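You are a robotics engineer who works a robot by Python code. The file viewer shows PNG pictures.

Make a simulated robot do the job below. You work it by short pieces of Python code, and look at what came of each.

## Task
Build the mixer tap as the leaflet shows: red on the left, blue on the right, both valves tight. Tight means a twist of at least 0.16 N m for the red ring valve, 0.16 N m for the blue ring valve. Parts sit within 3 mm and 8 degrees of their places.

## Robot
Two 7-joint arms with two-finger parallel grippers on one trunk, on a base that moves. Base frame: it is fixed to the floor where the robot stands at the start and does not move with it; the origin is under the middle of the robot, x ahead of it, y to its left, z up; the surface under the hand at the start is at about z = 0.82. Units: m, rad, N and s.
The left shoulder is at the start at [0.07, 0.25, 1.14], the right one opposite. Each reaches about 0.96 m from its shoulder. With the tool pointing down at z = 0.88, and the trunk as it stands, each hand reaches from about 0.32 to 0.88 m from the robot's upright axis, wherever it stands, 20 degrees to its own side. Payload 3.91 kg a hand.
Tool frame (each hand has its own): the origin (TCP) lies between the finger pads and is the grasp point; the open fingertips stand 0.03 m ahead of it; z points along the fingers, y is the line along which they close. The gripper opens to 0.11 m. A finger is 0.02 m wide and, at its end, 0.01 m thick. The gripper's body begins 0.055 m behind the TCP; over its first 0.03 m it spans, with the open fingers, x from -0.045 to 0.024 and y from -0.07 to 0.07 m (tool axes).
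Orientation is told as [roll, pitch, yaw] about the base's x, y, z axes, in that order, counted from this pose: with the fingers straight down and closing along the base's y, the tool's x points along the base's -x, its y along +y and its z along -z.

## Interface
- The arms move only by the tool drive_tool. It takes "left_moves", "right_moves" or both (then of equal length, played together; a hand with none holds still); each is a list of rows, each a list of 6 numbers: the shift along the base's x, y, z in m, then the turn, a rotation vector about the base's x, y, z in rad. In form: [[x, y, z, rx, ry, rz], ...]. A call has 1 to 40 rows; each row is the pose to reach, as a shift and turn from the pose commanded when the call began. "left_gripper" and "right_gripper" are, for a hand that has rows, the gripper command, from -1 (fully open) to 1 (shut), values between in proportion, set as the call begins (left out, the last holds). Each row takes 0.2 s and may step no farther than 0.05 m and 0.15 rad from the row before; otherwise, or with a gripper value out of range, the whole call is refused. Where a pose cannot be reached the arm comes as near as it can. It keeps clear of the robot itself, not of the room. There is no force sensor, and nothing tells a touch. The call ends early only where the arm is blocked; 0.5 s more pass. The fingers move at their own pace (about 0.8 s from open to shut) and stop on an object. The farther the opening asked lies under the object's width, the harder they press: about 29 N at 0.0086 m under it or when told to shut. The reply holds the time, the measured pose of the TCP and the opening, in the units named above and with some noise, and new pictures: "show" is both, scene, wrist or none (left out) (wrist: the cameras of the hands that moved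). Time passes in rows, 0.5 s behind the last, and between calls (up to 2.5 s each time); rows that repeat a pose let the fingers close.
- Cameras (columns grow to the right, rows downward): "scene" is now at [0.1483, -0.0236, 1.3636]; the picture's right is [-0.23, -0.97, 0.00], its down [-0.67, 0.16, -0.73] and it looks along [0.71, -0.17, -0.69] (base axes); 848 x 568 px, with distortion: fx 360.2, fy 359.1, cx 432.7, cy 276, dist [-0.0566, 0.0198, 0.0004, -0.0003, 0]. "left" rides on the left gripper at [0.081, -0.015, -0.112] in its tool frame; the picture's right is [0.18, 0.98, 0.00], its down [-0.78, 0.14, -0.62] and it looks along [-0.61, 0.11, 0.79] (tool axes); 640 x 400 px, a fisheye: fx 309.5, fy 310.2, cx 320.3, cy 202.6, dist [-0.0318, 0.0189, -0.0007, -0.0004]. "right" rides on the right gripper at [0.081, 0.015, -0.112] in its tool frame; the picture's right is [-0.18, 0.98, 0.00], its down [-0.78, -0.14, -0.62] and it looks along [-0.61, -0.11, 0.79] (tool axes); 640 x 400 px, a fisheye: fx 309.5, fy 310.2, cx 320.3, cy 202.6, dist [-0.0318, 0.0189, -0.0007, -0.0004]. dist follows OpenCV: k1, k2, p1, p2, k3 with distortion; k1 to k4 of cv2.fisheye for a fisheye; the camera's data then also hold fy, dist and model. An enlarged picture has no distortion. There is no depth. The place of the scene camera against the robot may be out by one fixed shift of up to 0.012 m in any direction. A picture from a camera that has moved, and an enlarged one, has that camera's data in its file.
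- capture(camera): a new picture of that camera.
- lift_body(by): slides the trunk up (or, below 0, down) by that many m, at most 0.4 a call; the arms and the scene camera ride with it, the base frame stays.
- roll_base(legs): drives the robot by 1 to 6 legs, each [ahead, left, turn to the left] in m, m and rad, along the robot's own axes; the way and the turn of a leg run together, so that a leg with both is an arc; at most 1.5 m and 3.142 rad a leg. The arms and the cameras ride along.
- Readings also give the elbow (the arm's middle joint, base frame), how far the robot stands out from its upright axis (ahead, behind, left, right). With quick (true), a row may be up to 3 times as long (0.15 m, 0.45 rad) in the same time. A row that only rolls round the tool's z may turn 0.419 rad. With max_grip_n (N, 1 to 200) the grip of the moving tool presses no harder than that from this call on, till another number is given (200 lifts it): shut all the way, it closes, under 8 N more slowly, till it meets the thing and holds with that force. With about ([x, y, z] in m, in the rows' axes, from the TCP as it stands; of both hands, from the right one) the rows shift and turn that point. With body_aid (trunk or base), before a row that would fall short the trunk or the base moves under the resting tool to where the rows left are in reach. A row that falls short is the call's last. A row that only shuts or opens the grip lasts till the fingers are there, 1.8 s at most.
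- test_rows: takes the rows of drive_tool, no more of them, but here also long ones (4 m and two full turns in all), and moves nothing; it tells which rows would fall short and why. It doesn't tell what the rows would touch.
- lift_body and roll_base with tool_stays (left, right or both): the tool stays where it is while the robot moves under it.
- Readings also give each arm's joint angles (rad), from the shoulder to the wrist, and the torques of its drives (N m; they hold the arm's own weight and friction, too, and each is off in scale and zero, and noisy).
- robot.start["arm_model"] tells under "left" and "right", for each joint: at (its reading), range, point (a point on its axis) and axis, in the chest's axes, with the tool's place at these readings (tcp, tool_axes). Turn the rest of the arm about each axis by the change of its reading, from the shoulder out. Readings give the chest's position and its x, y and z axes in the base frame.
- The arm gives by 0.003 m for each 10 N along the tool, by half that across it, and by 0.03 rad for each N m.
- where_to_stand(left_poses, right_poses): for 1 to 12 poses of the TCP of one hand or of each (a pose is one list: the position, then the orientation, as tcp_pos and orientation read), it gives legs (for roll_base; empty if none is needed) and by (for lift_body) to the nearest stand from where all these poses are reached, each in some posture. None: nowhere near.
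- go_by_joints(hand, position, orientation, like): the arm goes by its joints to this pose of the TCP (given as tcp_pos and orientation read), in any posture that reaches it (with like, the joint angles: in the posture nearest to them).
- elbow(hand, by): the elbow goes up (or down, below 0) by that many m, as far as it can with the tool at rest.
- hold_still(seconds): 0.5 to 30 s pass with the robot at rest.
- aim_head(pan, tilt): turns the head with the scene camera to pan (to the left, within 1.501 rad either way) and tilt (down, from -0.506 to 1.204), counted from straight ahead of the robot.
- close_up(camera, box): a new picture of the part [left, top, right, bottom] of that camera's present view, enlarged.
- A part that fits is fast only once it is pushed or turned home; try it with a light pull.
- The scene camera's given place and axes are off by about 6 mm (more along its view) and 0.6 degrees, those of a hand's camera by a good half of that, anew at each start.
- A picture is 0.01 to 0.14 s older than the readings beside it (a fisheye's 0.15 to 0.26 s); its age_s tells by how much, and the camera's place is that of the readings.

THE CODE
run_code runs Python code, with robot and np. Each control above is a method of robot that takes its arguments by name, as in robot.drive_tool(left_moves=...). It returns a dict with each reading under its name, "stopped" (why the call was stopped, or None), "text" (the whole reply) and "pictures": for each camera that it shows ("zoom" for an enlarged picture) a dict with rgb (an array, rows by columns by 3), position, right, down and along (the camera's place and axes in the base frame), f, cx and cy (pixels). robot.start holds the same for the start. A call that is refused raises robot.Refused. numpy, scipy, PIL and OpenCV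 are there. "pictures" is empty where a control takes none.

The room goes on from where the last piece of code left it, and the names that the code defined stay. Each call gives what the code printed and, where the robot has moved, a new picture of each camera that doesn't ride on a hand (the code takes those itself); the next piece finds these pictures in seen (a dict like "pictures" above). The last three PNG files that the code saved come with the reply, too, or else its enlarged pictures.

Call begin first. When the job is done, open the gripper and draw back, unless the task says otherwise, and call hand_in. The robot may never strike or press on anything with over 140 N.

Request:
begin()

```text
The code runs in /workdir/runs/start0.
clock: 0.0
left_tcp_pos: [0.4917, 0.0859, 1.0959]
left_orientation: [0.003, 0.001, 0.001]
left_gripper_width: 0.1101
left_joint angles: [1.525, 0.48, -1.105, 1.927, -1.45, 2.0, -1.679]
left_joint torques: [31.31, -0.53, 7.37, -1.69, -0.19, 0.12, 0.14]
left_elbow: [0.4313, 0.4177, 1.1304]
right_tcp_pos: [0.4798, -0.3109, 1.0905]
right_orientation: [0.003, 0.002, 0.0]
right_gripper_width: 0.1099
right_joint angles: [1.433, 1.038, -0.99, 2.054, -1.412, 2.011, -2.112]
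right_joint torques: [15.68, 3.22, 8.36, -1.64, -0.19, 0.04, -0.09]
right_elbow: [0.2848, -0.5854, 1.1194]
trunk travel left (down, up): [-0.575, 0.365]
robot x, y, heading: [-0.0004, -0.0028, 0.001]
stands out: [0.538, 0.29, 0.497, 0.67]
chest position: [0.0043, -0.001, 1.1392]
chest axes: [[1.0, 0.0, -0.0038], [0.0, 1.0, 0.0009], [0.0038, -0.0009, 1.0]]
head pan, tilt: [-0.237, 0.752]
at 0 s; pictures: scene
```

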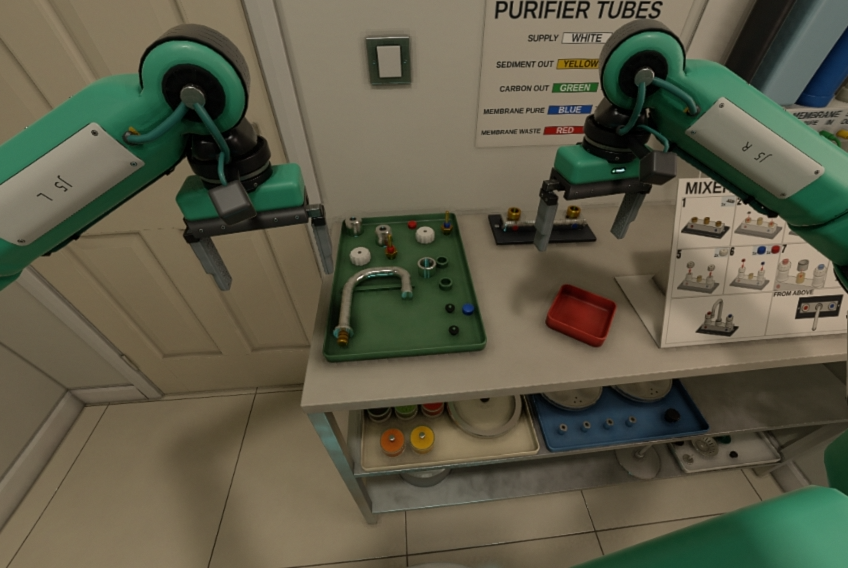

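```python
import numpy as np, cv2
from PIL import Image
print(robot.start.keys())
print(robot.start['arm_model'])
def save(p,name):
    Image.fromarray(np.asarray(p['rgb']).astype(np.uint8)).save(name)
r=robot.close_up(camera='scene',box=[660,170,848,350]); save(r['pictures']['zoom'],'a.png')
r=robot.close_up(camera='scene',box=[310,200,500,370]); save(r['pictures']['zoom'],'b.png')
r=robot.close_up(camera='scene',box=[470,180,630,280]); save(r['pictures']['zoom'],'c.png')
print({k:v for k,v in r['pictures']['zoom'].items() if k!='rgb'})
print(r['text'])
```

```text
dict_keys(['stopped', 'text', 'clock', 'left_tcp_pos', 'left_orientation', 'left_gripper_width', 'left_joint angles', 'left_joint torques', 'left_elbow', 'right_tcp_pos', 'right_orientation', 'right_gripper_width', 'right_joint angles', 'right_joint torques', 'right_elbow', 'trunk travel left (down, up)', 'robot x, y, heading', 'stands out', 'chest position', 'chest axes', 'head pan, tilt', 'pictures', 'arm_model'])
{'left': {'at': [1.52542, 0.47979, -1.10532, 1.92632, -1.45054, 2.0005, -1.67866], 'range': [[-1.15192, 2.96706], [-0.40143, 2.56563], [-2.56563, 2.56563], [0.03491, 2.51327], [-2.86234, 2.86234], [-2.00713, 2.00713], [-3.00197, 3.00197]], 'point': [[0.0657, 0.1754, 0.0004], [0.0657, 0.251, 0.0004], [0.1721, 0.3064, -0.0041], [0.4289, 0.4197, -0.0059], [0.4598, 0.3159, 0.0458], [0.4837, 0.0886, 0.151], [0.4841, 0.0885, 0.096]], 'axis': [[0.0, -1.0, 0.0009], [0.0417, 0.0009, 0.9991], [-0.8864, -0.4615, 0.0374], [0.1697, -0.3989, -0.9011], [-0.0953, 0.9035, -0.4179], [0.9942, 0.1078, 0.0064], [-0.0065, 0.0008, 1.0]], 'slides': [False, False, False, False, False, False, False], 'tcp': [0.485, 0.0884, -0.039], 'tool_axes': [[-1.0, -0.0001, -0.0065], [-0.0001, 1.0, -0.0008], [0.0065, -0.0008, -1.0]]},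 'right': {'at': [1.43274, 1.0383, -0.98925, 2.05373, -1.41284, 2.01027, -2.11202], 'range': [[-1.15192, 2.96706], [-0.40143, 2.56563], [-2.56563, 2.56563], [0.03491, 2.51327], [-2.86234, 2.86234], [-2.00713, 2.00713], [-3.00197, 3.00197]], 'point': [[0.0657, -0.1734, 0.0007], [0.0657, -0.249, 0.0008], [0.1261, -0.3524, -0.0073], [0.2827, -0.5852, -0.0171], [0.3538, -0.5046, 0.0365], [0.4704, -0.3093, 0.1441], [0.4707, -0.3094, 0.0891]], 'axis': [[0.0, -1.0, 0.0009], [-0.1339, -0.0009, -0.991], [0.5031, -0.8616, -0.0672], [-0.3571, -0.2781, 0.8917], [0.4634, 0.7761, 0.4277], [-0.8571, 0.5152, -0.0062], [0.0066, -0.001, -1.0]], 'slides': [False, False, False, False, False, False, False], 'tcp': [0.4716, -0.3095, -0.0459], 'tool_axes': [[-1.0, -0.0001, -0.0066], [-0.0001, 1.0, -0.001], [0.0066, -0.001, -1.0]]}}
{'position': array([ 0.1483, -0.0236,  1.3636]), 'right': array([-2.347e-01, -9.721e-01,  1.000e-04]), 'down': array([-0.6674,  0.1611, -0.7271]), 'along': array([ 0.7068, -0.1707, -0.6865]), 'f': 1863.3, 'cx': -193.2, 'cy': 529.3, 'age_s': 0.118}
5.17 times; it has an f, cx and cy of its own
at 0 s; pictures: a.png, b.png, c.png
```

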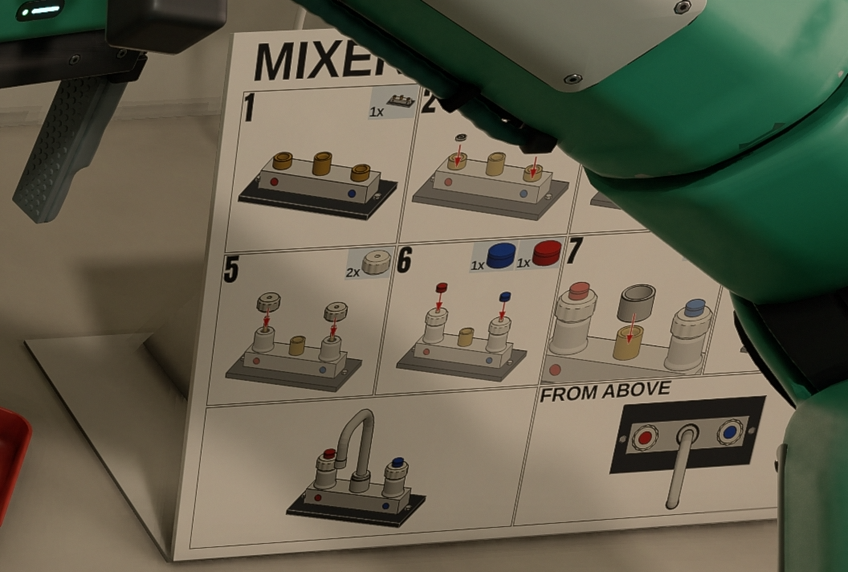

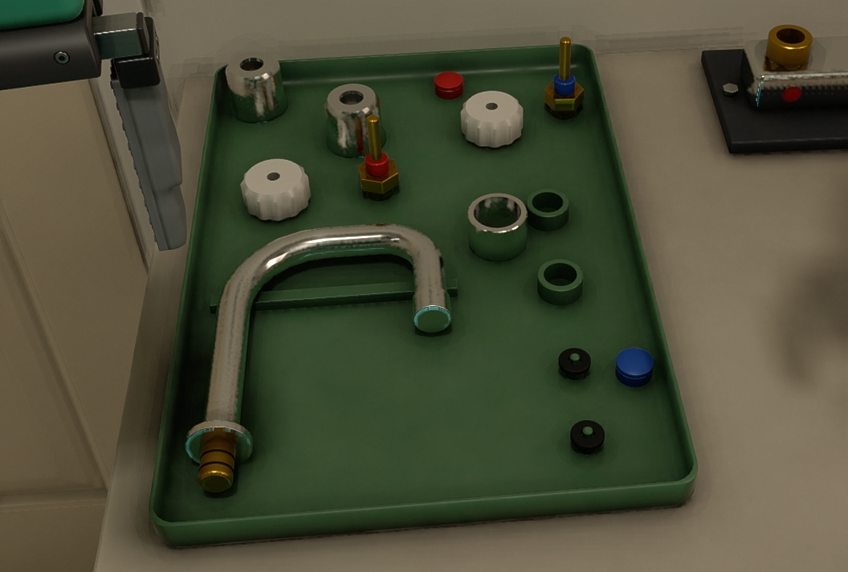

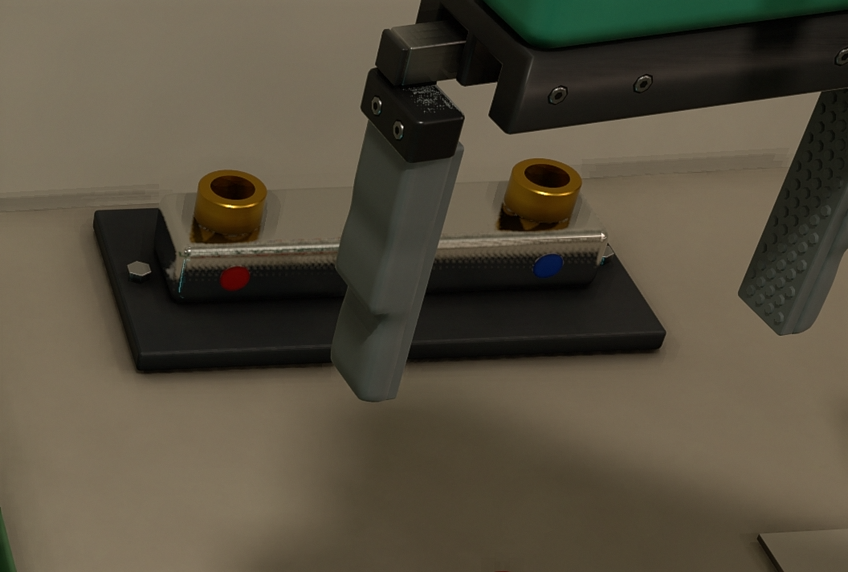

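```python
r=robot.capture(camera='left'); save(r['pictures']['left'],'a.png'); print({k:v for k,v in r['pictures']['left'].items() if k!='rgb'})
r=robot.capture(camera='right'); save(r['pictures']['right'],'b.png'); print({k:v for k,v in r['pictures']['right'].items() if k!='rgb'})
r=robot.aim_head(pan=-0.8,tilt=0.6)
print(r['text'])
print({k:v for k,v in r['pictures']['scene'].items() if k!='rgb'})
```

```text
{'position': array([0.4136, 0.0718, 1.2092]), 'right': array([-0.1785,  0.984 ,  0.0011]), 'down': array([0.7757, 0.14  , 0.6153]), 'along': array([ 0.6053,  0.1107, -0.7882]), 'f': 309.5, 'cx': 320.3, 'cy': 202.6, 'fy': 310.2, 'dist': array([-0.0318,  0.0189, -0.0007, -0.0004]), 'model': 'fisheye', 'age_s': 0.244}
{'position': array([ 0.3992, -0.2958,  1.2027]), 'right': array([1.769e-01, 9.842e-01, 4.000e-04]), 'down': array([ 0.776 , -0.1397,  0.6152]), 'along': array([ 0.6055, -0.1085, -0.7885]), 'f': 309.5, 'cx': 320.3, 'cy': 202.6, 'fy': 310.2, 'dist': array([-0.0318,  0.0189, -0.0007, -0.0004]), 'model': 'fisheye', 'age_s': 0.153}
clock: 1.4
left_tcp_pos: [0.4922, 0.0862, 1.0962]
left_orientation: [0.003, 0.001, 0.001]
left_gripper_width: 0.1101
left_joint angles: [1.525, 0.48, -1.105, 1.925, -1.45, 2.002, -1.681]
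left_joint torques: [30.94, -0.62, 7.31, -1.61, -0.13, 0.11, 0.13]
left_elbow: [0.4327, 0.4199, 1.1336]
right_tcp_pos: [0.4797, -0.3109, 1.0902]
right_orientation: [0.004, 0.002, 0.0]
right_gripper_width: 0.1099
right_joint angles: [1.431, 1.038, -0.99, 2.054, -1.412, 2.009, -2.112]
right_joint torques: [15.66, 3.63, 8.66, -1.67, -0.2, 0.03, -0.08]
right_elbow: [0.2848, -0.5854, 1.1194]
trunk travel left (down, up): [-0.575, 0.365]
robot x, y, heading: [-0.0004, -0.0028, 0.001]
stands out: [0.539, 0.29, 0.497, 0.67]
chest position: [0.0043, -0.001, 1.1392]
chest axes: [[1.0, 0.0, -0.0038], [0.0, 1.0, 0.0009], [0.0038, -0.0009, 1.0]]
head pan, tilt: [-0.799, 0.599]
{'position': array([ 0.1272, -0.0751,  1.3789]), 'right': array([-0.7163, -0.6978,  0.0021]), 'down': array([-0.3968,  0.4048, -0.8238]), 'along': array([ 0.574 , -0.5909, -0.5668]), 'f': 360.2, 'cx': 432.7, 'cy': 276.0, 'fy': 359.1, 'dist': array([-0.0566,  0.0198,  0.0004, -0.0003,  0.    ]), 'model': 'radial', 'age_s': 0.115}
at 1 s; pictures: scene, a.png, b.png
```

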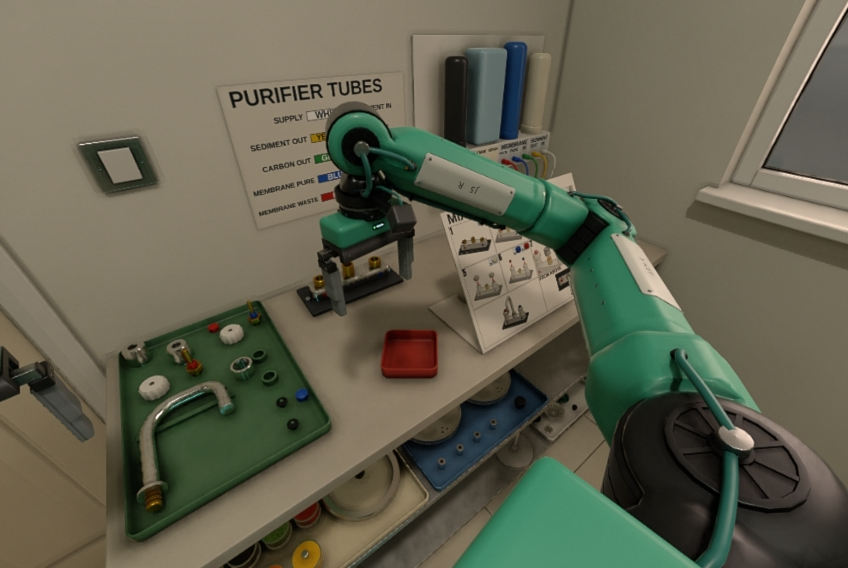

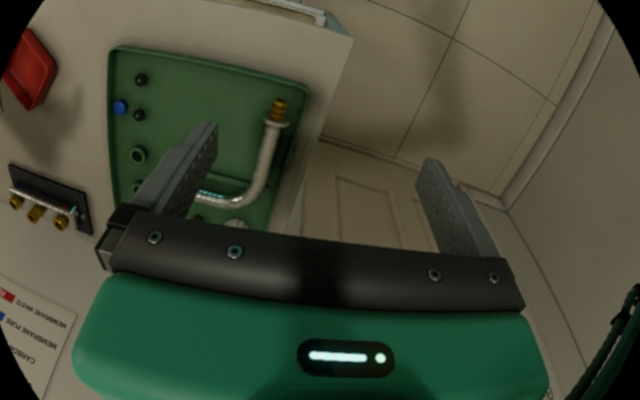

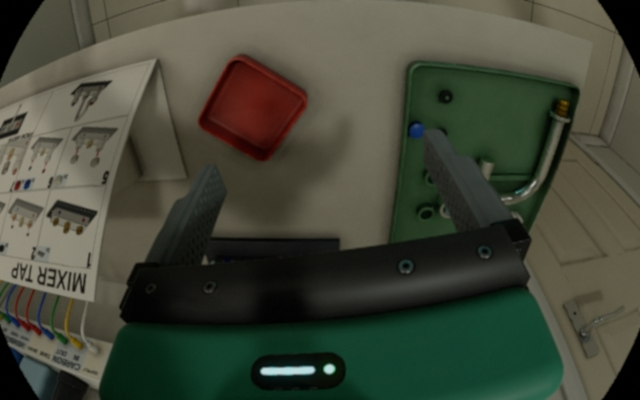

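```python
from scipy.spatial.transform import Rotation as Rot
def ray(p,u,v):
    f=p['f']; fy=p.get('fy',f)
    K=np.array([[f,0,p['cx']],[0,fy,p['cy']],[0,0,1.]])
    pt=np.array([[[u,v]]],float)
    if p.get('model')=='fisheye':
        x,y=cv2.fisheye.undistortPoints(pt,K,np.array(p['dist'],float))[0,0]
    elif p.get('model')=='radial':
        x,y=cv2.undistortPoints(pt,K,np.array(p['dist'],float))[0,0]
    else:
        x=(u-p['cx'])/f; y=(v-p['cy'])/fy
    d=np.array(p['along'])+x*np.array(p['right'])+y*np.array(p['down'])
    return np.array(p['position'],float), d/np.linalg.norm(d)
def onz(p,u,v,z):
    o,d=ray(p,u,v); return o+d*(z-o[2])/d[2]
def proj(p,X):
    X=np.atleast_2d(np.array(X,float))-np.array(p['position'])
    c=np.stack([X@np.array(p['right']),X@np.array(p['down']),X@np.array(p['along'])],1)
    f=p['f']; fy=p.get('fy',f)
    K=np.array([[f,0,p['cx']],[0,fy,p['cy']],[0,0,1.]])
    if p.get('model')=='fisheye':
        uv=cv2.fisheye.projectPoints(c[None],np.zeros(3),np.zeros(3),K,np.array(p['dist'],float))[0][0]
    elif p.get('model')=='radial':
        uv=cv2.projectPoints(c,np.zeros(3),np.zeros(3),K,np.array(p['dist'],float))[0][:,0]
    else:
        uv=np.stack([f*c[:,0]/c[:,2]+p['cx'],fy*c[:,1]/c[:,2]+p['cy']],1)
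    return uv if len(uv)>1 else uv[0]
def tri(obs):
    A=np.zeros((3,3));b=np.zeros(3);rs=[]
    for p,u,v in obs:
        o,d=ray(p,u,v);M=np.eye(3)-np.outer(d,d);A+=M;b+=M@o;rs.append((o,M))
    X=np.linalg.solve(A,b)
    return X,[round(float(np.linalg.norm(M@(X-o))),4) for o,M in rs]
np.set_printoptions(precision=4,suppress=True,linewidth=160)
s0=robot.start['pictures']['scene']
for n,(u,v) in dict(tableFL=(301,407),tableFR=(848,358),tableBL=(338,218),trayFL=(324,362),trayFR=(486,350),trayBR=(456,214),plateFL=(496,245),plateFR=(596,241),plateBL=(488,215),red=(580,320),leafL=(660,347),leafR=(848,335),wall=(640,205)).items():
    print(n,onz(s0,u,v,0.82))
```

```text
tableFL [0.4596 0.1181 0.82  ]
tableFR [ 0.3167 -0.8472  0.82  ]
tableBL [0.9872 0.0338 0.82  ]
trayFL [0.5375 0.0797 0.82  ]
trayFR [ 0.4951 -0.2066  0.82  ]
trayBR [ 0.9308 -0.2772  0.82  ]
plateFL [ 0.7788 -0.3339  0.82  ]
plateFR [ 0.7364 -0.5831  0.82  ]
plateBL [ 0.9062 -0.3598  0.82  ]
red [ 0.5175 -0.4103  0.82  ]
leafL [ 0.4226 -0.523   0.82  ]
leafR [ 0.3566 -0.9038  0.82  ]
wall [ 0.857 -0.803  0.82 ]
at 1 s; pictures: none, as the robot has not moved
```

```python
def lin(d,rv=(0,0,0),step=0.04,astep=0.12,extra=0):
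    d=np.array(d,float);rv=np.array(rv,float)
    n=int(max(1,np.ceil(np.linalg.norm(d)/step),np.ceil(np.linalg.norm(rv)/astep)))
    rows=[list(np.r_[d,rv]*(i+1)/n) for i in range(n)]
    return rows+[rows[-1]]*extra
r=robot.drive_tool(right_moves=lin([0,0.03,0.2]))
r=robot.elbow(hand='right',by=0.15)
print(r['text'])
r=robot.aim_head(pan=-1.05,tilt=0.6)
```

```text
clock: 5.5
left_tcp_pos: [0.4937, 0.0878, 1.0959]
left_orientation: [0.003, 0.001, 0.001]
left_gripper_width: 0.1101
left_joint angles: [1.52, 0.476, -1.101, 1.923, -1.454, 2.005, -1.679]
left_joint torques: [30.45, -0.33, 7.31, -1.74, -0.25, 0.07, 0.09]
left_elbow: [0.433, 0.4186, 1.1312]
right_tcp_pos: [0.4783, -0.2778, 1.2914]
right_orientation: [0.004, 0.002, 0.0]
right_gripper_width: 0.1099
right_joint angles: [2.932, 0.602, -2.559, 1.731, -0.614, 1.569, -2.573]
right_joint torques: [9.94, -5.98, 5.77, -8.07, -0.3, 0.03, -0.1]
right_elbow: [0.1534, -0.4631, 1.4638]
trunk travel left (down, up): [-0.575, 0.365]
robot x, y, heading: [-0.0004, -0.0028, 0.001]
stands out: [0.538, 0.29, 0.497, 0.554]
chest position: [0.0025, 0.0006, 1.1404]
chest axes: [[1.0, 0.0, -0.0029], [0.0, 1.0, -0.0002], [0.0029, 0.0002, 1.0]]
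head pan, tilt: [-0.799, 0.599]
at 7 s; pictures: scene
```

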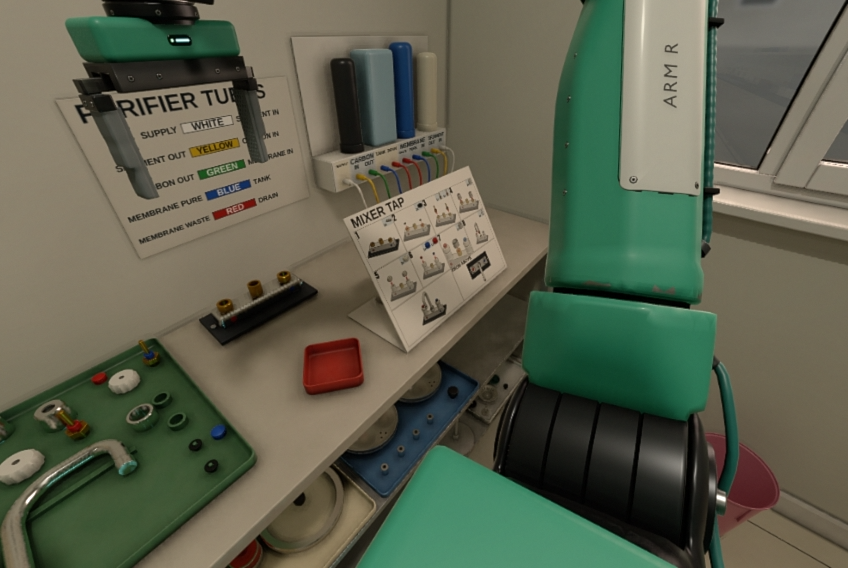

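```python
r=robot.close_up(camera='scene',box=[335,160,520,355]); z=r['pictures']['zoom']; save(z,'a.png')
r=robot.close_up(camera='scene',box=[380,180,510,270]); z1=r['pictures']['zoom']; save(z1,'b.png')
r=robot.close_up(camera='scene',box=[390,215,520,305]); z2=r['pictures']['zoom']; save(z2,'c.png')
print(z['rgb'].shape,z1['rgb'].shape)
```

```text
(572, 848, 3) (572, 848, 3)
at 7 s; pictures: a.png, b.png, c.png
```

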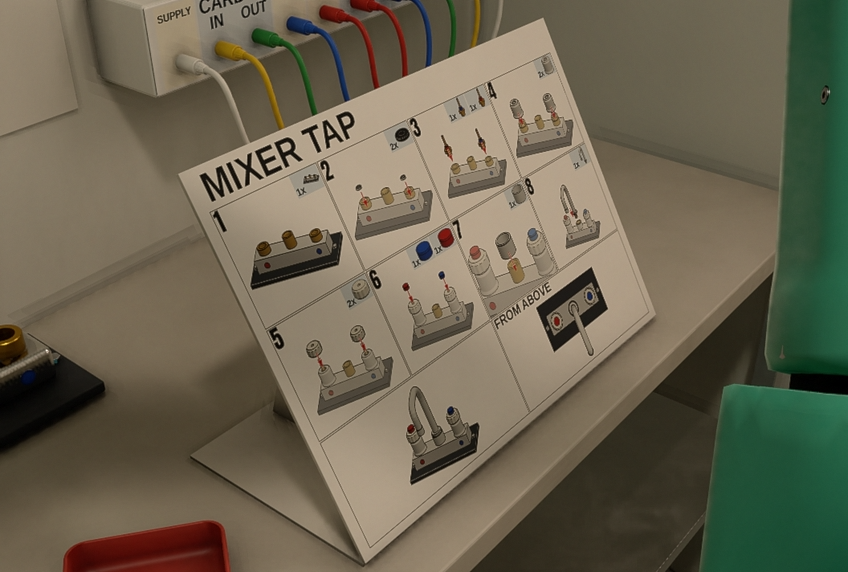

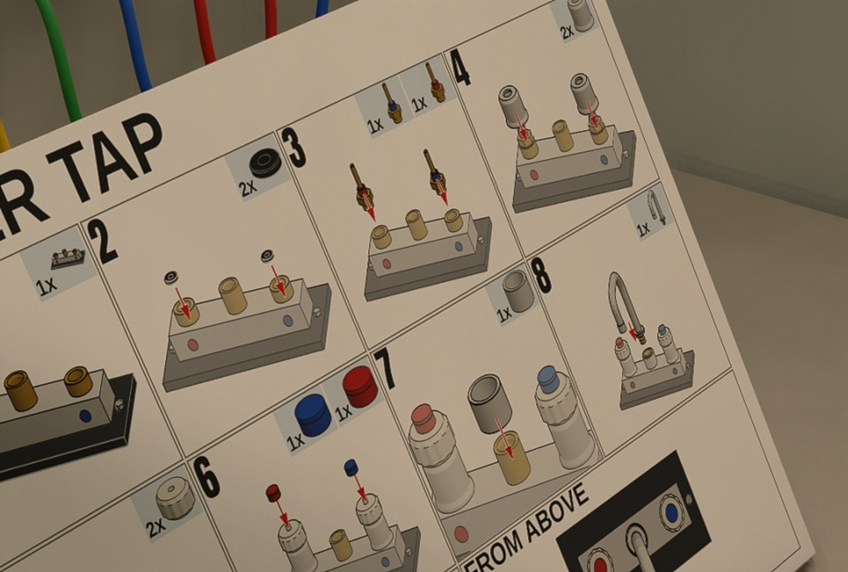

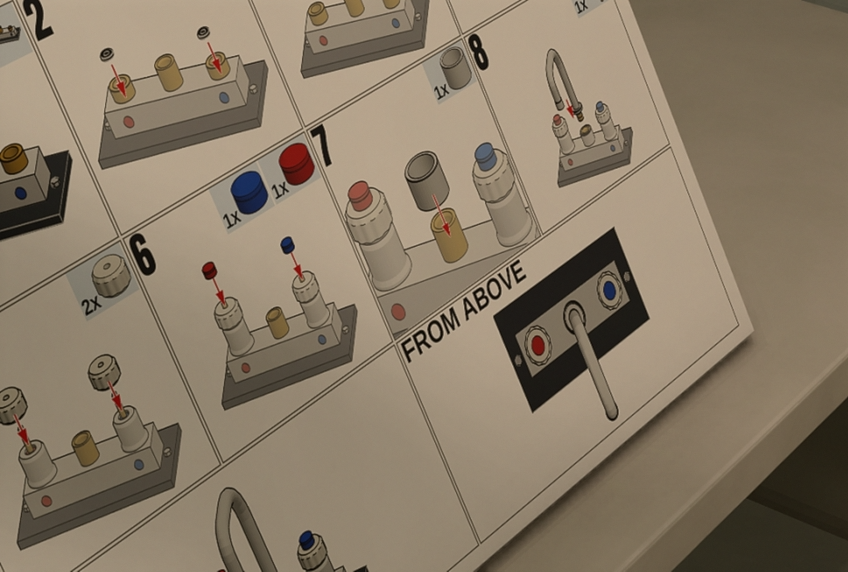

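```python
r=robot.aim_head(pan=0.0,tilt=1.2); save(r['pictures']['scene'],'a.png'); sA=r['pictures']['scene']
r=robot.aim_head(pan=0.9,tilt=1.0); save(r['pictures']['scene'],'b.png'); sB=r['pictures']['scene']
r=robot.capture(camera='right'); save(r['pictures']['right'],'c.png'); wR0=r['pictures']['right']
r=robot.aim_head(pan=-0.35,tilt=0.7); sC=r['pictures']['scene']
```

```text
at 12 s; pictures: scene, a.png, b.png, c.png
```

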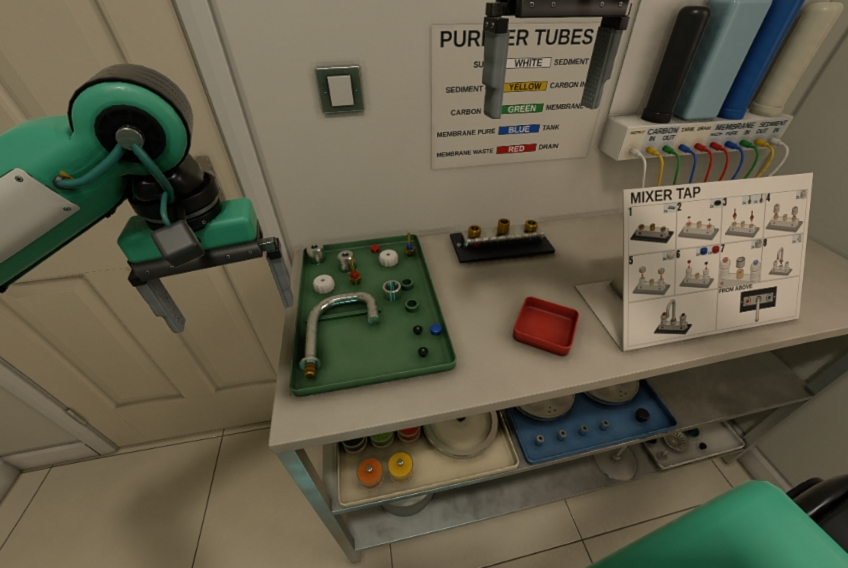

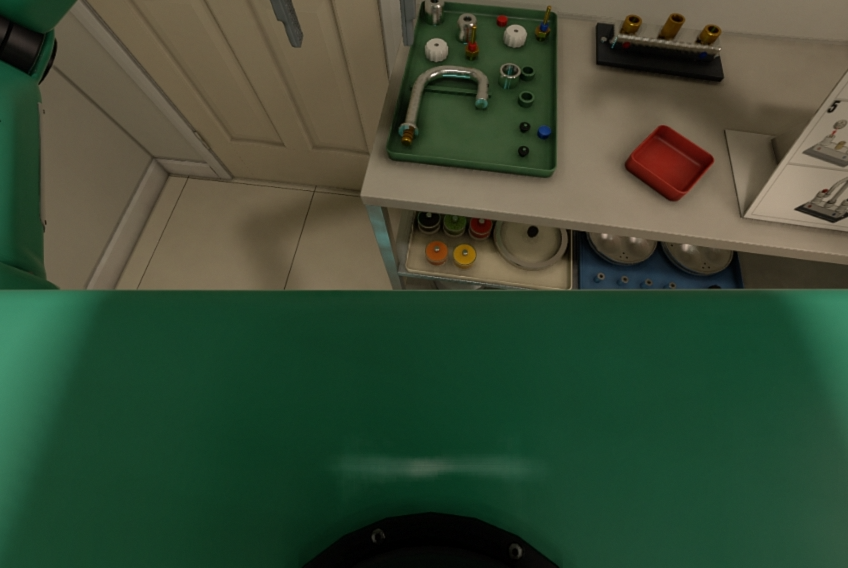

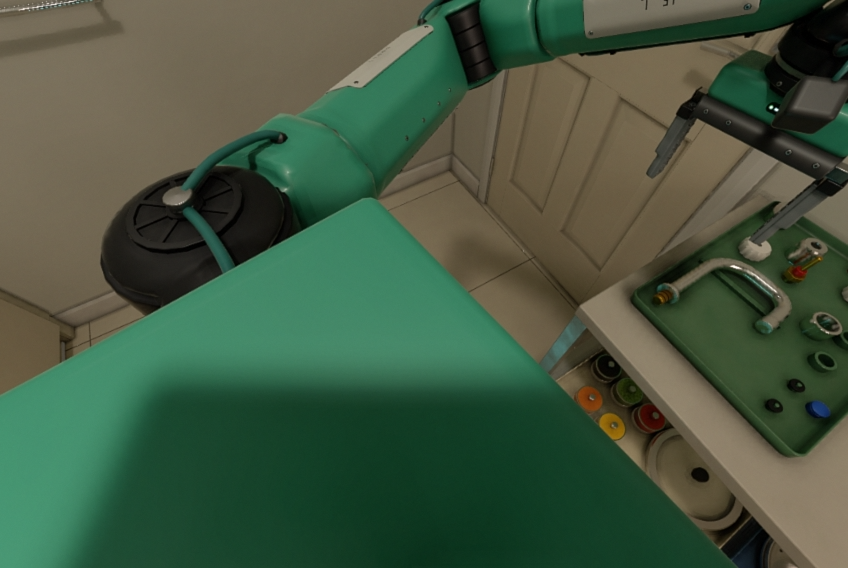

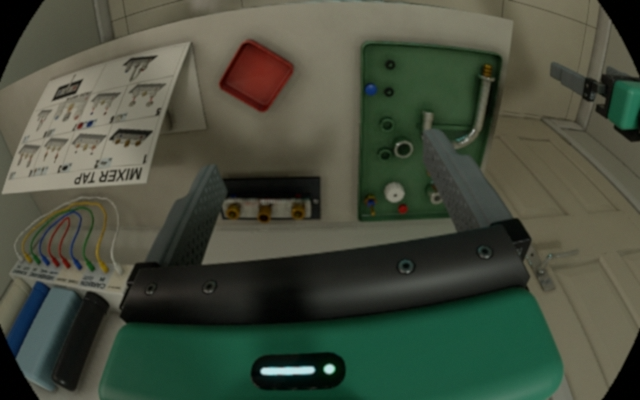

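```python
print('blue cap',tri([(sC,436,327),(wR0,371,89)]))
print('washer',tri([(sC,423,351),(wR0,390,64)]))
print('table FL',tri([(sC,269,447),(wR0,514,18)]))
print('port L',tri([(sC,474,230),(wR0,298,214)]))
print('port M',tri([(sC,503,223),(wR0,265,217)]))
print('port R',tri([(sC,531,224),(wR0,233,214)]))
print('leaf L',tri([(sC,624,350),(wR0,191,41)]))
print('leaf TL',tri([(sC,624,189),(wR0,146,184)]))
print('leaf TR',tri([(sC,814,172),(wR0,3,192)]))
print(robot.where_to_stand(left_poses=[[0.83,-0.40,0.9,0,0,0],[0.80,-0.55,0.9,0,0,0],[0.93,0.0,0.85,0,0,0],[0.57,0.04,0.85,0,0,0]]))
print(robot.where_to_stand(right_poses=[[0.83,-0.40,0.9,0,0,0],[0.80,-0.55,0.9,0,0,0],[0.93,0.0,0.85,0,0,0],[0.57,0.04,0.85,0,0,0]]))
```

```text
blue cap (array([ 0.5769, -0.1987,  0.8501]), [0.0007, 0.0007])
washer (array([ 0.5333, -0.1575,  0.8473]), [0.0006, 0.0006])
table FL (array([0.4482, 0.1123, 0.8404]), [0.0003, 0.0003])
port L (array([ 0.8203, -0.3888,  0.8793]), [0.0002, 0.0002])
port M (array([ 0.8028, -0.4582,  0.8953]), [0.0003, 0.0003])
port R (array([ 0.7909, -0.5334,  0.8837]), [0.0004, 0.0004])
leaf L (array([ 0.4119, -0.5083,  0.8401]), [0.0, 0.0])
leaf TL (array([ 0.5619, -0.5363,  1.0897]), [0.0, 0.0])
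leaf TR (array([ 0.4926, -0.9329,  1.0928]), [0.003, 0.003])
{'stopped': None, 'text': 'legs: [[0.075, -0.225, 0.0], [0.0, 0.0, -1.047]]\nby: 0.0', 'legs': [[0.075, -0.225, 0.0], [0.0, 0.0, -1.047]], 'by': 0.0, 'pictures': {}}
{'stopped': None, 'text': 'legs: [[0.075, -0.075, 0.0], [0.0, 0.0, 1.047]]\nby: 0.0', 'legs': [[0.075, -0.075, 0.0], [0.0, 0.0, 1.047]], 'by': 0.0, 'pictures': {}}
at 12 s; pictures: scene
```

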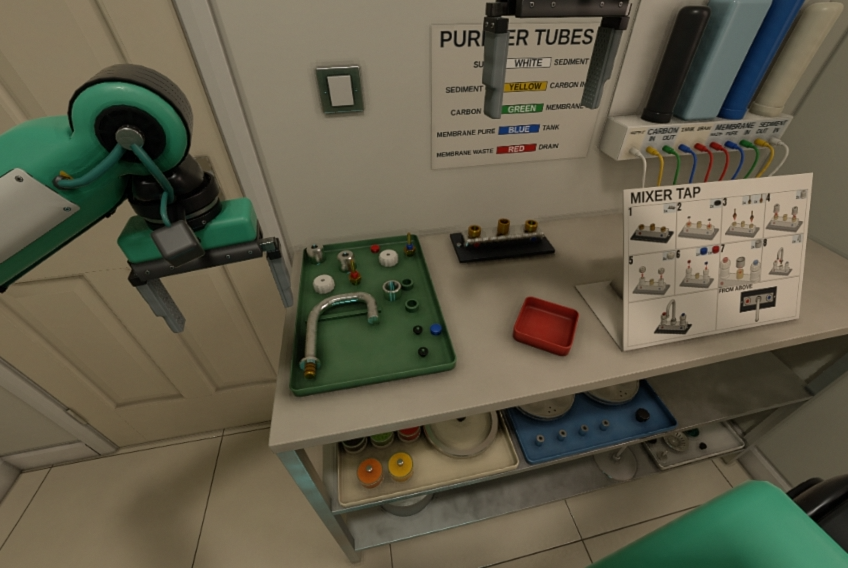

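```python
r=robot.drive_tool(right_moves=lin([0,0,0],[0,0,-2.9],astep=0.3),show='wrist')
print(r['text']); wR1=r['pictures']['right']; save(wR1,'a.png')
```

```text
clock: 14.3
left_tcp_pos: [0.4931, 0.0873, 1.0961]
left_orientation: [0.003, 0.001, 0.001]
left_gripper_width: 0.1101
left_joint angles: [1.522, 0.476, -1.1, 1.923, -1.452, 2.007, -1.679]
left_joint torques: [31.54, -1.02, 7.4, -1.41, -0.17, 0.11, 0.14]
left_elbow: [0.433, 0.4186, 1.1312]
right_tcp_pos: [0.4777, -0.2795, 1.2905]
right_orientation: [-0.003, 0.006, -2.901]
right_gripper_width: 0.1099
right_joint angles: [2.681, 0.801, -2.135, 1.733, -0.827, 1.766, 0.55]
right_joint torques: [12.13, -7.76, 6.91, -6.81, -0.13, 0.04, -0.02]
right_elbow: [0.211, -0.5219, 1.3958]
right joints allow a turn about the tool's z of: [2.618, -3.665]
trunk travel left (down, up): [-0.575, 0.365]
robot x, y, heading: [-0.0004, -0.0028, 0.001]
stands out: [0.584, 0.29, 0.496, 0.612]
chest position: [0.004, -0.0004, 1.138]
chest axes: [[1.0, 0.0, -0.0034], [0.0, 1.0, 0.0006], [0.0034, -0.0006, 1.0]]
head pan, tilt: [-0.349, 0.7]
at 14 s; pictures: scene, a.png
```

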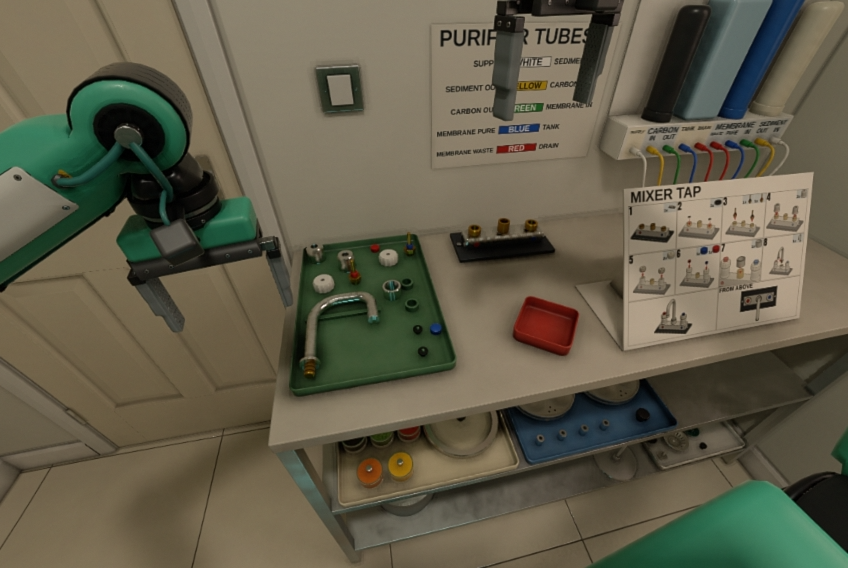

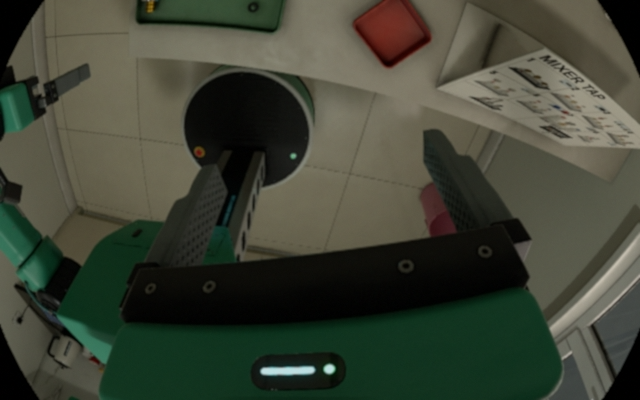

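```python
for uv in [(480,160),(495,135),(350,257),(250,248),(75,210),(55,100)]:
    print(uv,onz(wR1,*uv,0.0))
for uv in [(184,125),(313,120),(250,68),(290,178)]:
    print('base',uv,onz(wR1,*uv,0.25))
r=robot.drive_tool(right_moves=lin([0,0,0],[0,0,2.9],astep=0.3))
r=robot.close_up(camera='scene',box=[295,225,435,320]); z=r['pictures']['zoom']; save(z,'a.png')
r=robot.close_up(camera='scene',box=[290,285,450,395]); z1=r['pictures']['zoom']; save(z1,'b.png')
r=robot.close_up(camera='scene',box=[440,195,570,282]); z2=r['pictures']['zoom']; save(z2,'c.png')
```

```text
(480, 160) [-0.1598 -1.2327  0.    ]
(495, 135) [ 0.0086 -1.277   0.    ]
(350, 257) [-0.9741 -0.5689  0.    ]
(250, 248) [-0.9362  0.104   0.    ]
(75, 210) [-0.7173  1.54    0.    ]
(55, 100) [0.1622 1.3303 0.    ]
base (184, 125) [0.0501 0.2814 0.25  ]
base (313, 120) [ 0.0816 -0.2735  0.25  ]
base (250, 68) [ 0.2916 -0.0234  0.25  ]
base (290, 178) [-0.2022 -0.1849  0.25  ]
at 17 s; pictures: scene, a.png, b.png, c.png
```

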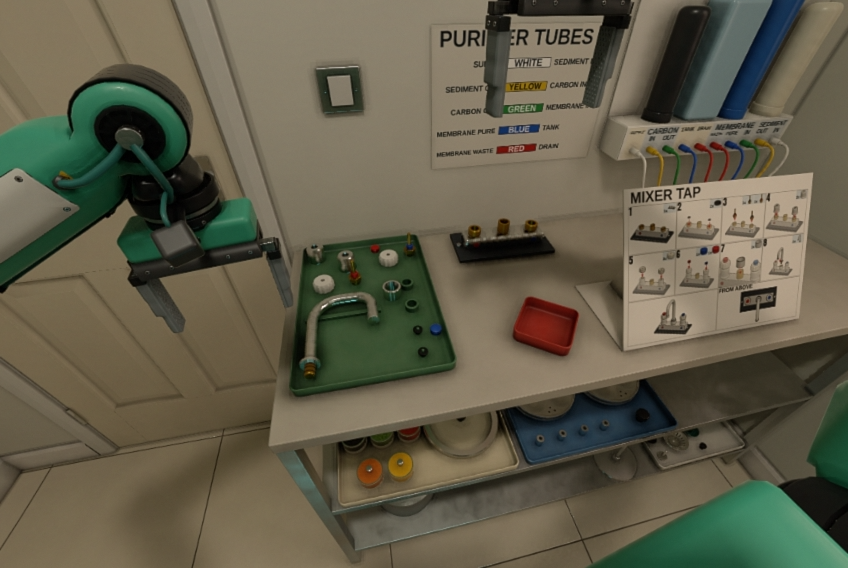

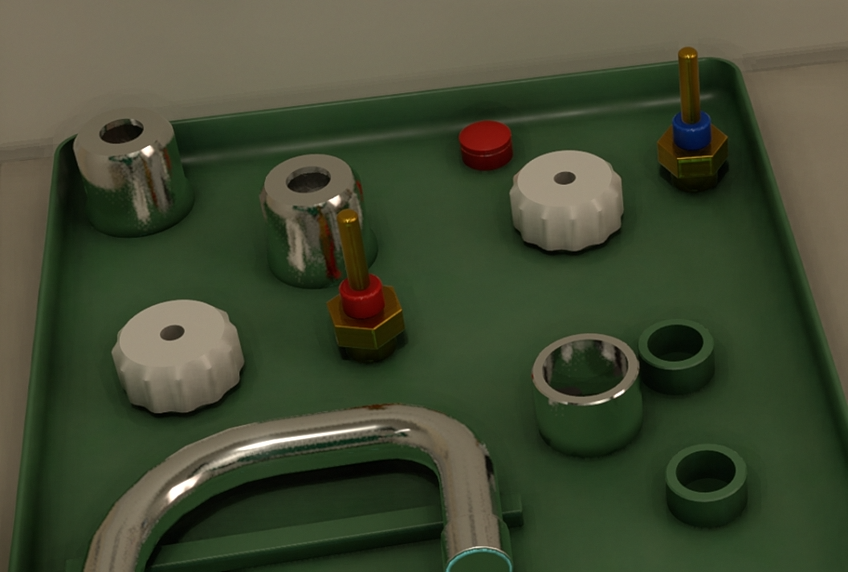

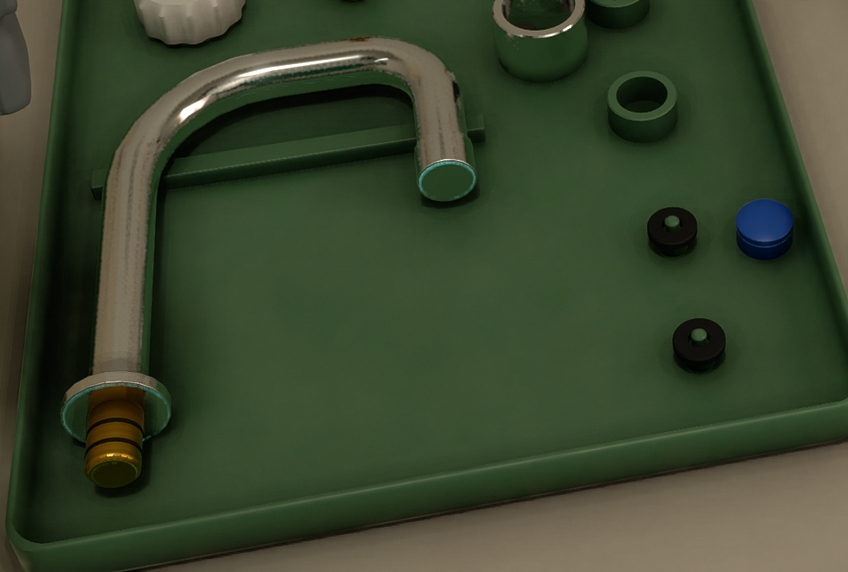

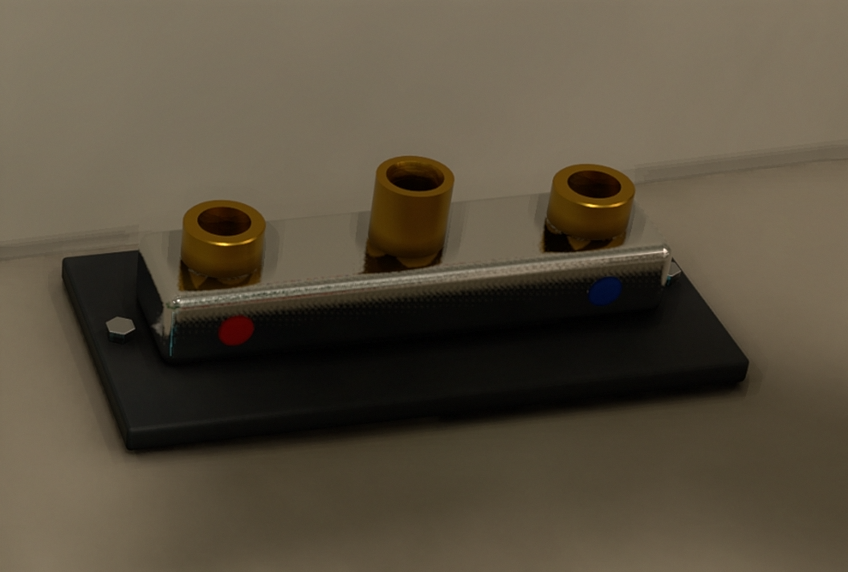

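```python
from scipy.optimize import least_squares
AM=robot.start['arm_model']
R0=np.array([[-1,0,0],[0,1,0],[0,0,-1.]])  # columns = tool axes at zero orientation
def ori2R(o): return Rot.from_euler('xyz',o).as_matrix()@R0
def R2ori(R): return Rot.from_matrix(R@R0.T).as_euler('xyz')
def fk(hand,q,pts=False):
    m=AM[hand]; R=np.eye(3); t=np.zeros(3); P=[]
    for i in range(7):
        a=np.array(m['axis'][i]);a=a/np.linalg.norm(a);p=np.array(m['point'][i])
        P.append(R@p+t)
        Ri=Rot.from_rotvec(a*(q[i]-m['at'][i])).as_matrix()
        t=t+R@(p-Ri@p); R=R@Ri
    pos=R@np.array(m['tcp'])+t; Rt=R@np.array(m['tool_axes']).T
    return (pos,Rt,np.array(P)) if pts else (pos,Rt)
def ik(hand,pos,Rt,q0,w=0.002):
    rg=np.array(AM[hand]['range']); mid=rg.mean(1); half=(rg[:,1]-rg[:,0])/2
    def f(q):
        p,R=fk(hand,q)
        return np.r_[p-pos,0.3*Rot.from_matrix(R@Rt.T).as_rotvec(),w*((q-mid)/half)**3]
    s=least_squares(f,np.clip(q0,rg[:,0]+1e-3,rg[:,1]-1e-3),bounds=(rg[:,0],rg[:,1]),max_nfev=60)
    return s.x,np.linalg.norm(s.fun[:6]),np.minimum(s.x-rg[:,0],rg[:,1]-s.x)
TH=-np.radians(10.5)
def Rz(a): return Rot.from_rotvec([0,0,a]).as_matrix()
pts=dict(wash=[0.533,-0.157,0.87],capB=[0.577,-0.2,0.87],shr=[0.89,-0.0,0.87],valB=[0.85,-0.235,0.88],pL=[0.82,-0.389,0.92],pR=[0.79,-0.533,0.92],pRh=[0.79,-0.533,1.03],spout=[0.64,0.04,0.87])
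q0=np.array(AM['left']['at'])
for bx,by,hd,cz in [(0.04,-0.27,-0.6,1.14),(0.04,-0.27,-0.6,1.24),(0.04,-0.27,-0.8,1.24),(0.05,-0.2,-0.9,1.24),(0.03,-0.33,-0.55,1.24)]:
    print(bx,by,hd,cz)
    for n,p in pts.items():
        pc=Rz(-hd)@(np.array(p)-[bx,by,cz]); Rc=Rz(-hd)@Rz(TH)@R0
        q,e,mg=ik('left',pc,Rc,q0)
        P=fk('left',q,True)[2]
        print('  ',n,np.round(q,2),round(e,4),'margin',round(mg.min(),2),mg.argmin(),'elbow',Rz(hd)@P[3]+[bx,by,cz])
```

```text
0.04 -0.27 -0.6 1.14
   wash [ 0.88  1.51 -1.16  2.41 -1.8   1.42 -1.81] 0.0 margin 0.1 3 elbow [0.4928 0.2066 1.1188]
   capB [ 1.23  1.36 -1.46  2.26 -1.76  1.45 -1.82] 0.0 margin 0.25 3 elbow [0.5347 0.1649 1.1083]
   shr [ 1.33  1.3  -1.47  1.16 -1.58  1.43 -2.87] 0.0 margin 0.13 6 elbow [0.5526 0.1438 1.1127]
   valB [ 1.49  1.01 -1.64  1.32 -1.58  1.43 -2.41] 0.0 margin 0.57 5 elbow [0.6098 0.0425 1.121 ]
   pL [ 1.6   0.72 -1.72  1.23 -1.51  1.46 -2.22] 0.0 margin 0.54 5 elbow [ 0.6353 -0.07    1.1478]
   pR [ 1.59  0.39 -1.72  0.95 -1.48  1.47 -2.17] 0.0 margin 0.54 5 elbow [ 0.6226 -0.2043  1.1449]
   pRh [ 1.76  0.37 -1.77  0.92 -1.35  1.58 -2.19] 0.0 margin 0.42 5 elbow [ 0.6156 -0.2062  1.2108]
   spout [ 0.57  1.94 -1.08  2.05 -1.49  1.02 -2.55] 0.0 margin 0.45 6 elbow [0.4003 0.248  1.2513]
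0.04 -0.27 -0.6 1.24
   wash [ 0.7   1.42 -1.26  2.3  -2.04  1.26 -1.78] 0.0 margin 0.21 3 elbow [0.5045 0.1915 1.1824]
   capB [ 0.96  1.29 -1.43  2.16 -1.97  1.3  -1.81] 0.0 margin 0.35 3 elbow [0.5386 0.1523 1.1681]
   shr [ 1.1   1.22 -1.4   1.05 -1.58  1.26 -2.9 ] 0.0 margin 0.1 6 elbow [0.5602 0.1254 1.1732]
   valB [ 1.29  0.96 -1.58  1.23 -1.65  1.29 -2.44] 0.0 margin 0.56 6 elbow [0.6095 0.0276 1.1723]
   pL [ 1.42  0.7  -1.66  1.17 -1.61  1.35 -2.24] 0.0 margin 0.65 5 elbow [ 0.6328 -0.0794  1.1901]
   pR [ 1.42  0.35 -1.67  0.87 -1.58  1.37 -2.2 ] 0.0 margin 0.64 5 elbow [ 0.6155 -0.2145  1.1833]
   pRh [ 1.6   0.39 -1.72  0.95 -1.46  1.48 -2.17] 0.0 margin 0.53 5 elbow [ 0.6226 -0.2039  1.2511]
   spout [ 0.11  1.83 -0.9   1.96 -1.6   0.76 -2.46] 0.0 margin 0.54 6 elbow [0.4587 0.2213 1.3274]
0.04 -0.27 -0.8 1.24
   wash [ 0.14  1.74 -0.94  2.39 -2.1   0.92 -1.62] 0.0 margin 0.13 3 elbow [0.554  0.1311 1.292 ]
   capB [ 0.2   1.59 -0.82  2.26 -1.98  1.1  -1.74] 0.0 margin 0.25 3 elbow [0.5633 0.1259 1.2358]
   shr [ 0.37  1.51 -0.81  1.17 -1.45  1.15 -2.92] 0.0 margin 0.08 6 elbow [0.5707 0.1155 1.2084]
   valB [ 1.1   1.28 -1.41  1.4  -1.65  1.27 -2.4 ] 0.0 margin 0.6 6 elbow [0.621  0.0336 1.1828]
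   pL [ 1.35  1.03 -1.59  1.38 -1.64  1.35 -2.17] 0.0 margin 0.66 5 elbow [ 0.6562 -0.0669  1.1921]
   pR [ 1.41  0.71 -1.65  1.16 -1.61  1.36 -2.07] 0.0 margin 0.65 5 elbow [ 0.6595 -0.1955  1.1897]
   pRh [ 1.62  0.74 -1.72  1.22 -1.5   1.48 -2.05] 0.0 margin 0.53 5 elbow [ 0.6637 -0.1863  1.2534]
   spout [ 0.37  2.01 -1.42  1.99 -1.49  0.51 -2.55] 0.0 margin 0.45 6 elbow [0.4959 0.1534 1.382 ]
0.05 -0.2 -0.9 1.24
   wash [ 0.14  1.66 -0.9   2.42 -2.14  1.03 -1.46] 0.0 margin 0.09 3 elbow [0.6067 0.1456 1.2607]
   capB [ 0.37  1.53 -0.97  2.29 -2.01  1.16 -1.59] 0.0 margin 0.23 3 elbow [0.614  0.1349 1.214 ]
   shr [ 0.39  1.62 -0.98  1.31 -1.35  1.02 -2.79] 0.0 margin 0.22 6 elbow [0.6065 0.1465 1.2483]
   valB [ 1.06  1.31 -1.38  1.45 -1.66  1.26 -2.29] 0.0 margin 0.71 6 elbow [0.6535 0.0574 1.1849]
   pL [ 1.35  1.04 -1.58  1.37 -1.64  1.35 -2.09] 0.0 margin 0.66 5 elbow [ 0.6829 -0.0546  1.1918]
   pR [ 1.41  0.7  -1.65  1.09 -1.6   1.36 -2.03] 0.0 margin 0.65 5 elbow [ 0.6731 -0.1903  1.1885]
   pRh [ 1.61  0.73 -1.72  1.16 -1.49  1.48 -2.01] 0.0 margin 0.53 5 elbow [ 0.6785 -0.1811  1.2519]
   spout [ 0.08  2.06 -1.29  2.1  -1.61  0.33 -2.24] 0.0 margin 0.41 3 elbow [0.5661 0.1369 1.4099]
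0.03 -0.33 -0.55 1.24
   wash [ 0.5   1.5  -1.07  2.27 -2.    1.19 -1.95] 0.0 margin 0.25 3 elbow [0.4506 0.1734 1.2061]
   capB [ 0.87  1.37 -1.35  2.14 -1.95  1.26 -1.96] 0.0 margin 0.37 3 elbow [0.4873 0.1391 1.1796]
   shr [ 1.13  1.18 -1.42  0.95 -1.57  1.26 -3.  ] 0.0105 margin 0.0 6 elbow [0.5387 0.0783 1.1712]
   valB [ 1.28  0.97 -1.57  1.19 -1.63  1.29 -2.55] 0.0 margin 0.45 6 elbow [ 0.5822 -0.0002  1.1723]
   pL [ 1.41  0.74 -1.65  1.19 -1.61  1.35 -2.32] 0.0 margin 0.65 5 elbow [ 0.6106 -0.0941  1.1905]
   pR [ 1.43  0.42 -1.68  0.96 -1.59  1.37 -2.22] 0.0 margin 0.64 5 elbow [ 0.608  -0.2193  1.1858]
   pRh [ 1.61  0.45 -1.73  1.04 -1.47  1.47 -2.2 ] 0.0 margin 0.53 5 elbow [ 0.6132 -0.2091  1.2534]
   spout [ 0.26  1.8  -1.    1.84 -1.53  0.81 -2.66] 0.0 margin 0.34 6 elbow [0.4157 0.1896 1.3142]
at 17 s; pictures: none, as the robot has not moved
```

```python
r=robot.lift_body(by=0.09)
r=robot.roll_base(legs=[[0.03,-0.26,0.0],[0,0,-0.62]])
print(r['text'])
r=robot.aim_head(pan=0.55,tilt=0.72)
```

```text
clock: 22.1
left_tcp_pos: [0.4826, -0.4716, 1.1872]
left_orientation: [0.001, 0.001, -0.627]
left_gripper_width: 0.1101
left_joint angles: [1.525, 0.48, -1.105, 1.925, -1.449, 2.002, -1.677]
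left_joint torques: [30.7, -1.11, 7.38, -1.43, -0.13, 0.04, 0.2]
left_elbow: [0.6276, -0.1663, 1.2234]
right_tcp_pos: [0.2554, -0.7578, 1.38]
right_orientation: [0.004, 0.004, -0.63]
right_gripper_width: 0.1099
right_joint angles: [2.456, 0.862, -1.819, 1.728, -0.93, 1.904, -2.232]
right_joint torques: [14.28, -6.08, 7.33, -5.28, -0.27, 0.06, -0.11]
right_elbow: [-0.0833, -0.8346, 1.4385]
trunk travel left (down, up): [-0.665, 0.275]
robot x, y, heading: [0.032, -0.2502, -0.63]
stands out: [0.539, 0.29, 0.497, 0.621]
chest position: [0.0363, -0.255, 1.2288]
chest axes: [[0.8094, -0.5872, -0.0038], [0.5872, 0.8094, 0.0002], [0.0029, -0.0024, 1.0]]
head pan, tilt: [-0.349, 0.7]
at 24 s; pictures: scene
```

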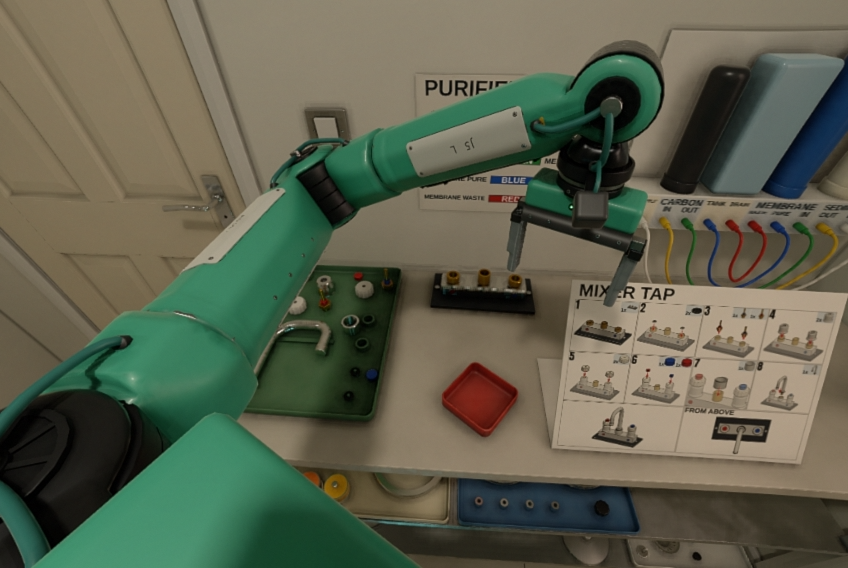

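```python
sD=seen['scene']
r=robot.close_up(camera='scene',box=[565,290,705,405]); save(r['pictures']['zoom'],'a.png')
r=robot.close_up(camera='scene',box=[690,295,835,415]); save(r['pictures']['zoom'],'b.png')
r=robot.close_up(camera='scene',box=[570,390,800,465]); save(r['pictures']['zoom'],'c.png')
```

```text
at 24 s; pictures: a.png, b.png, c.png
```

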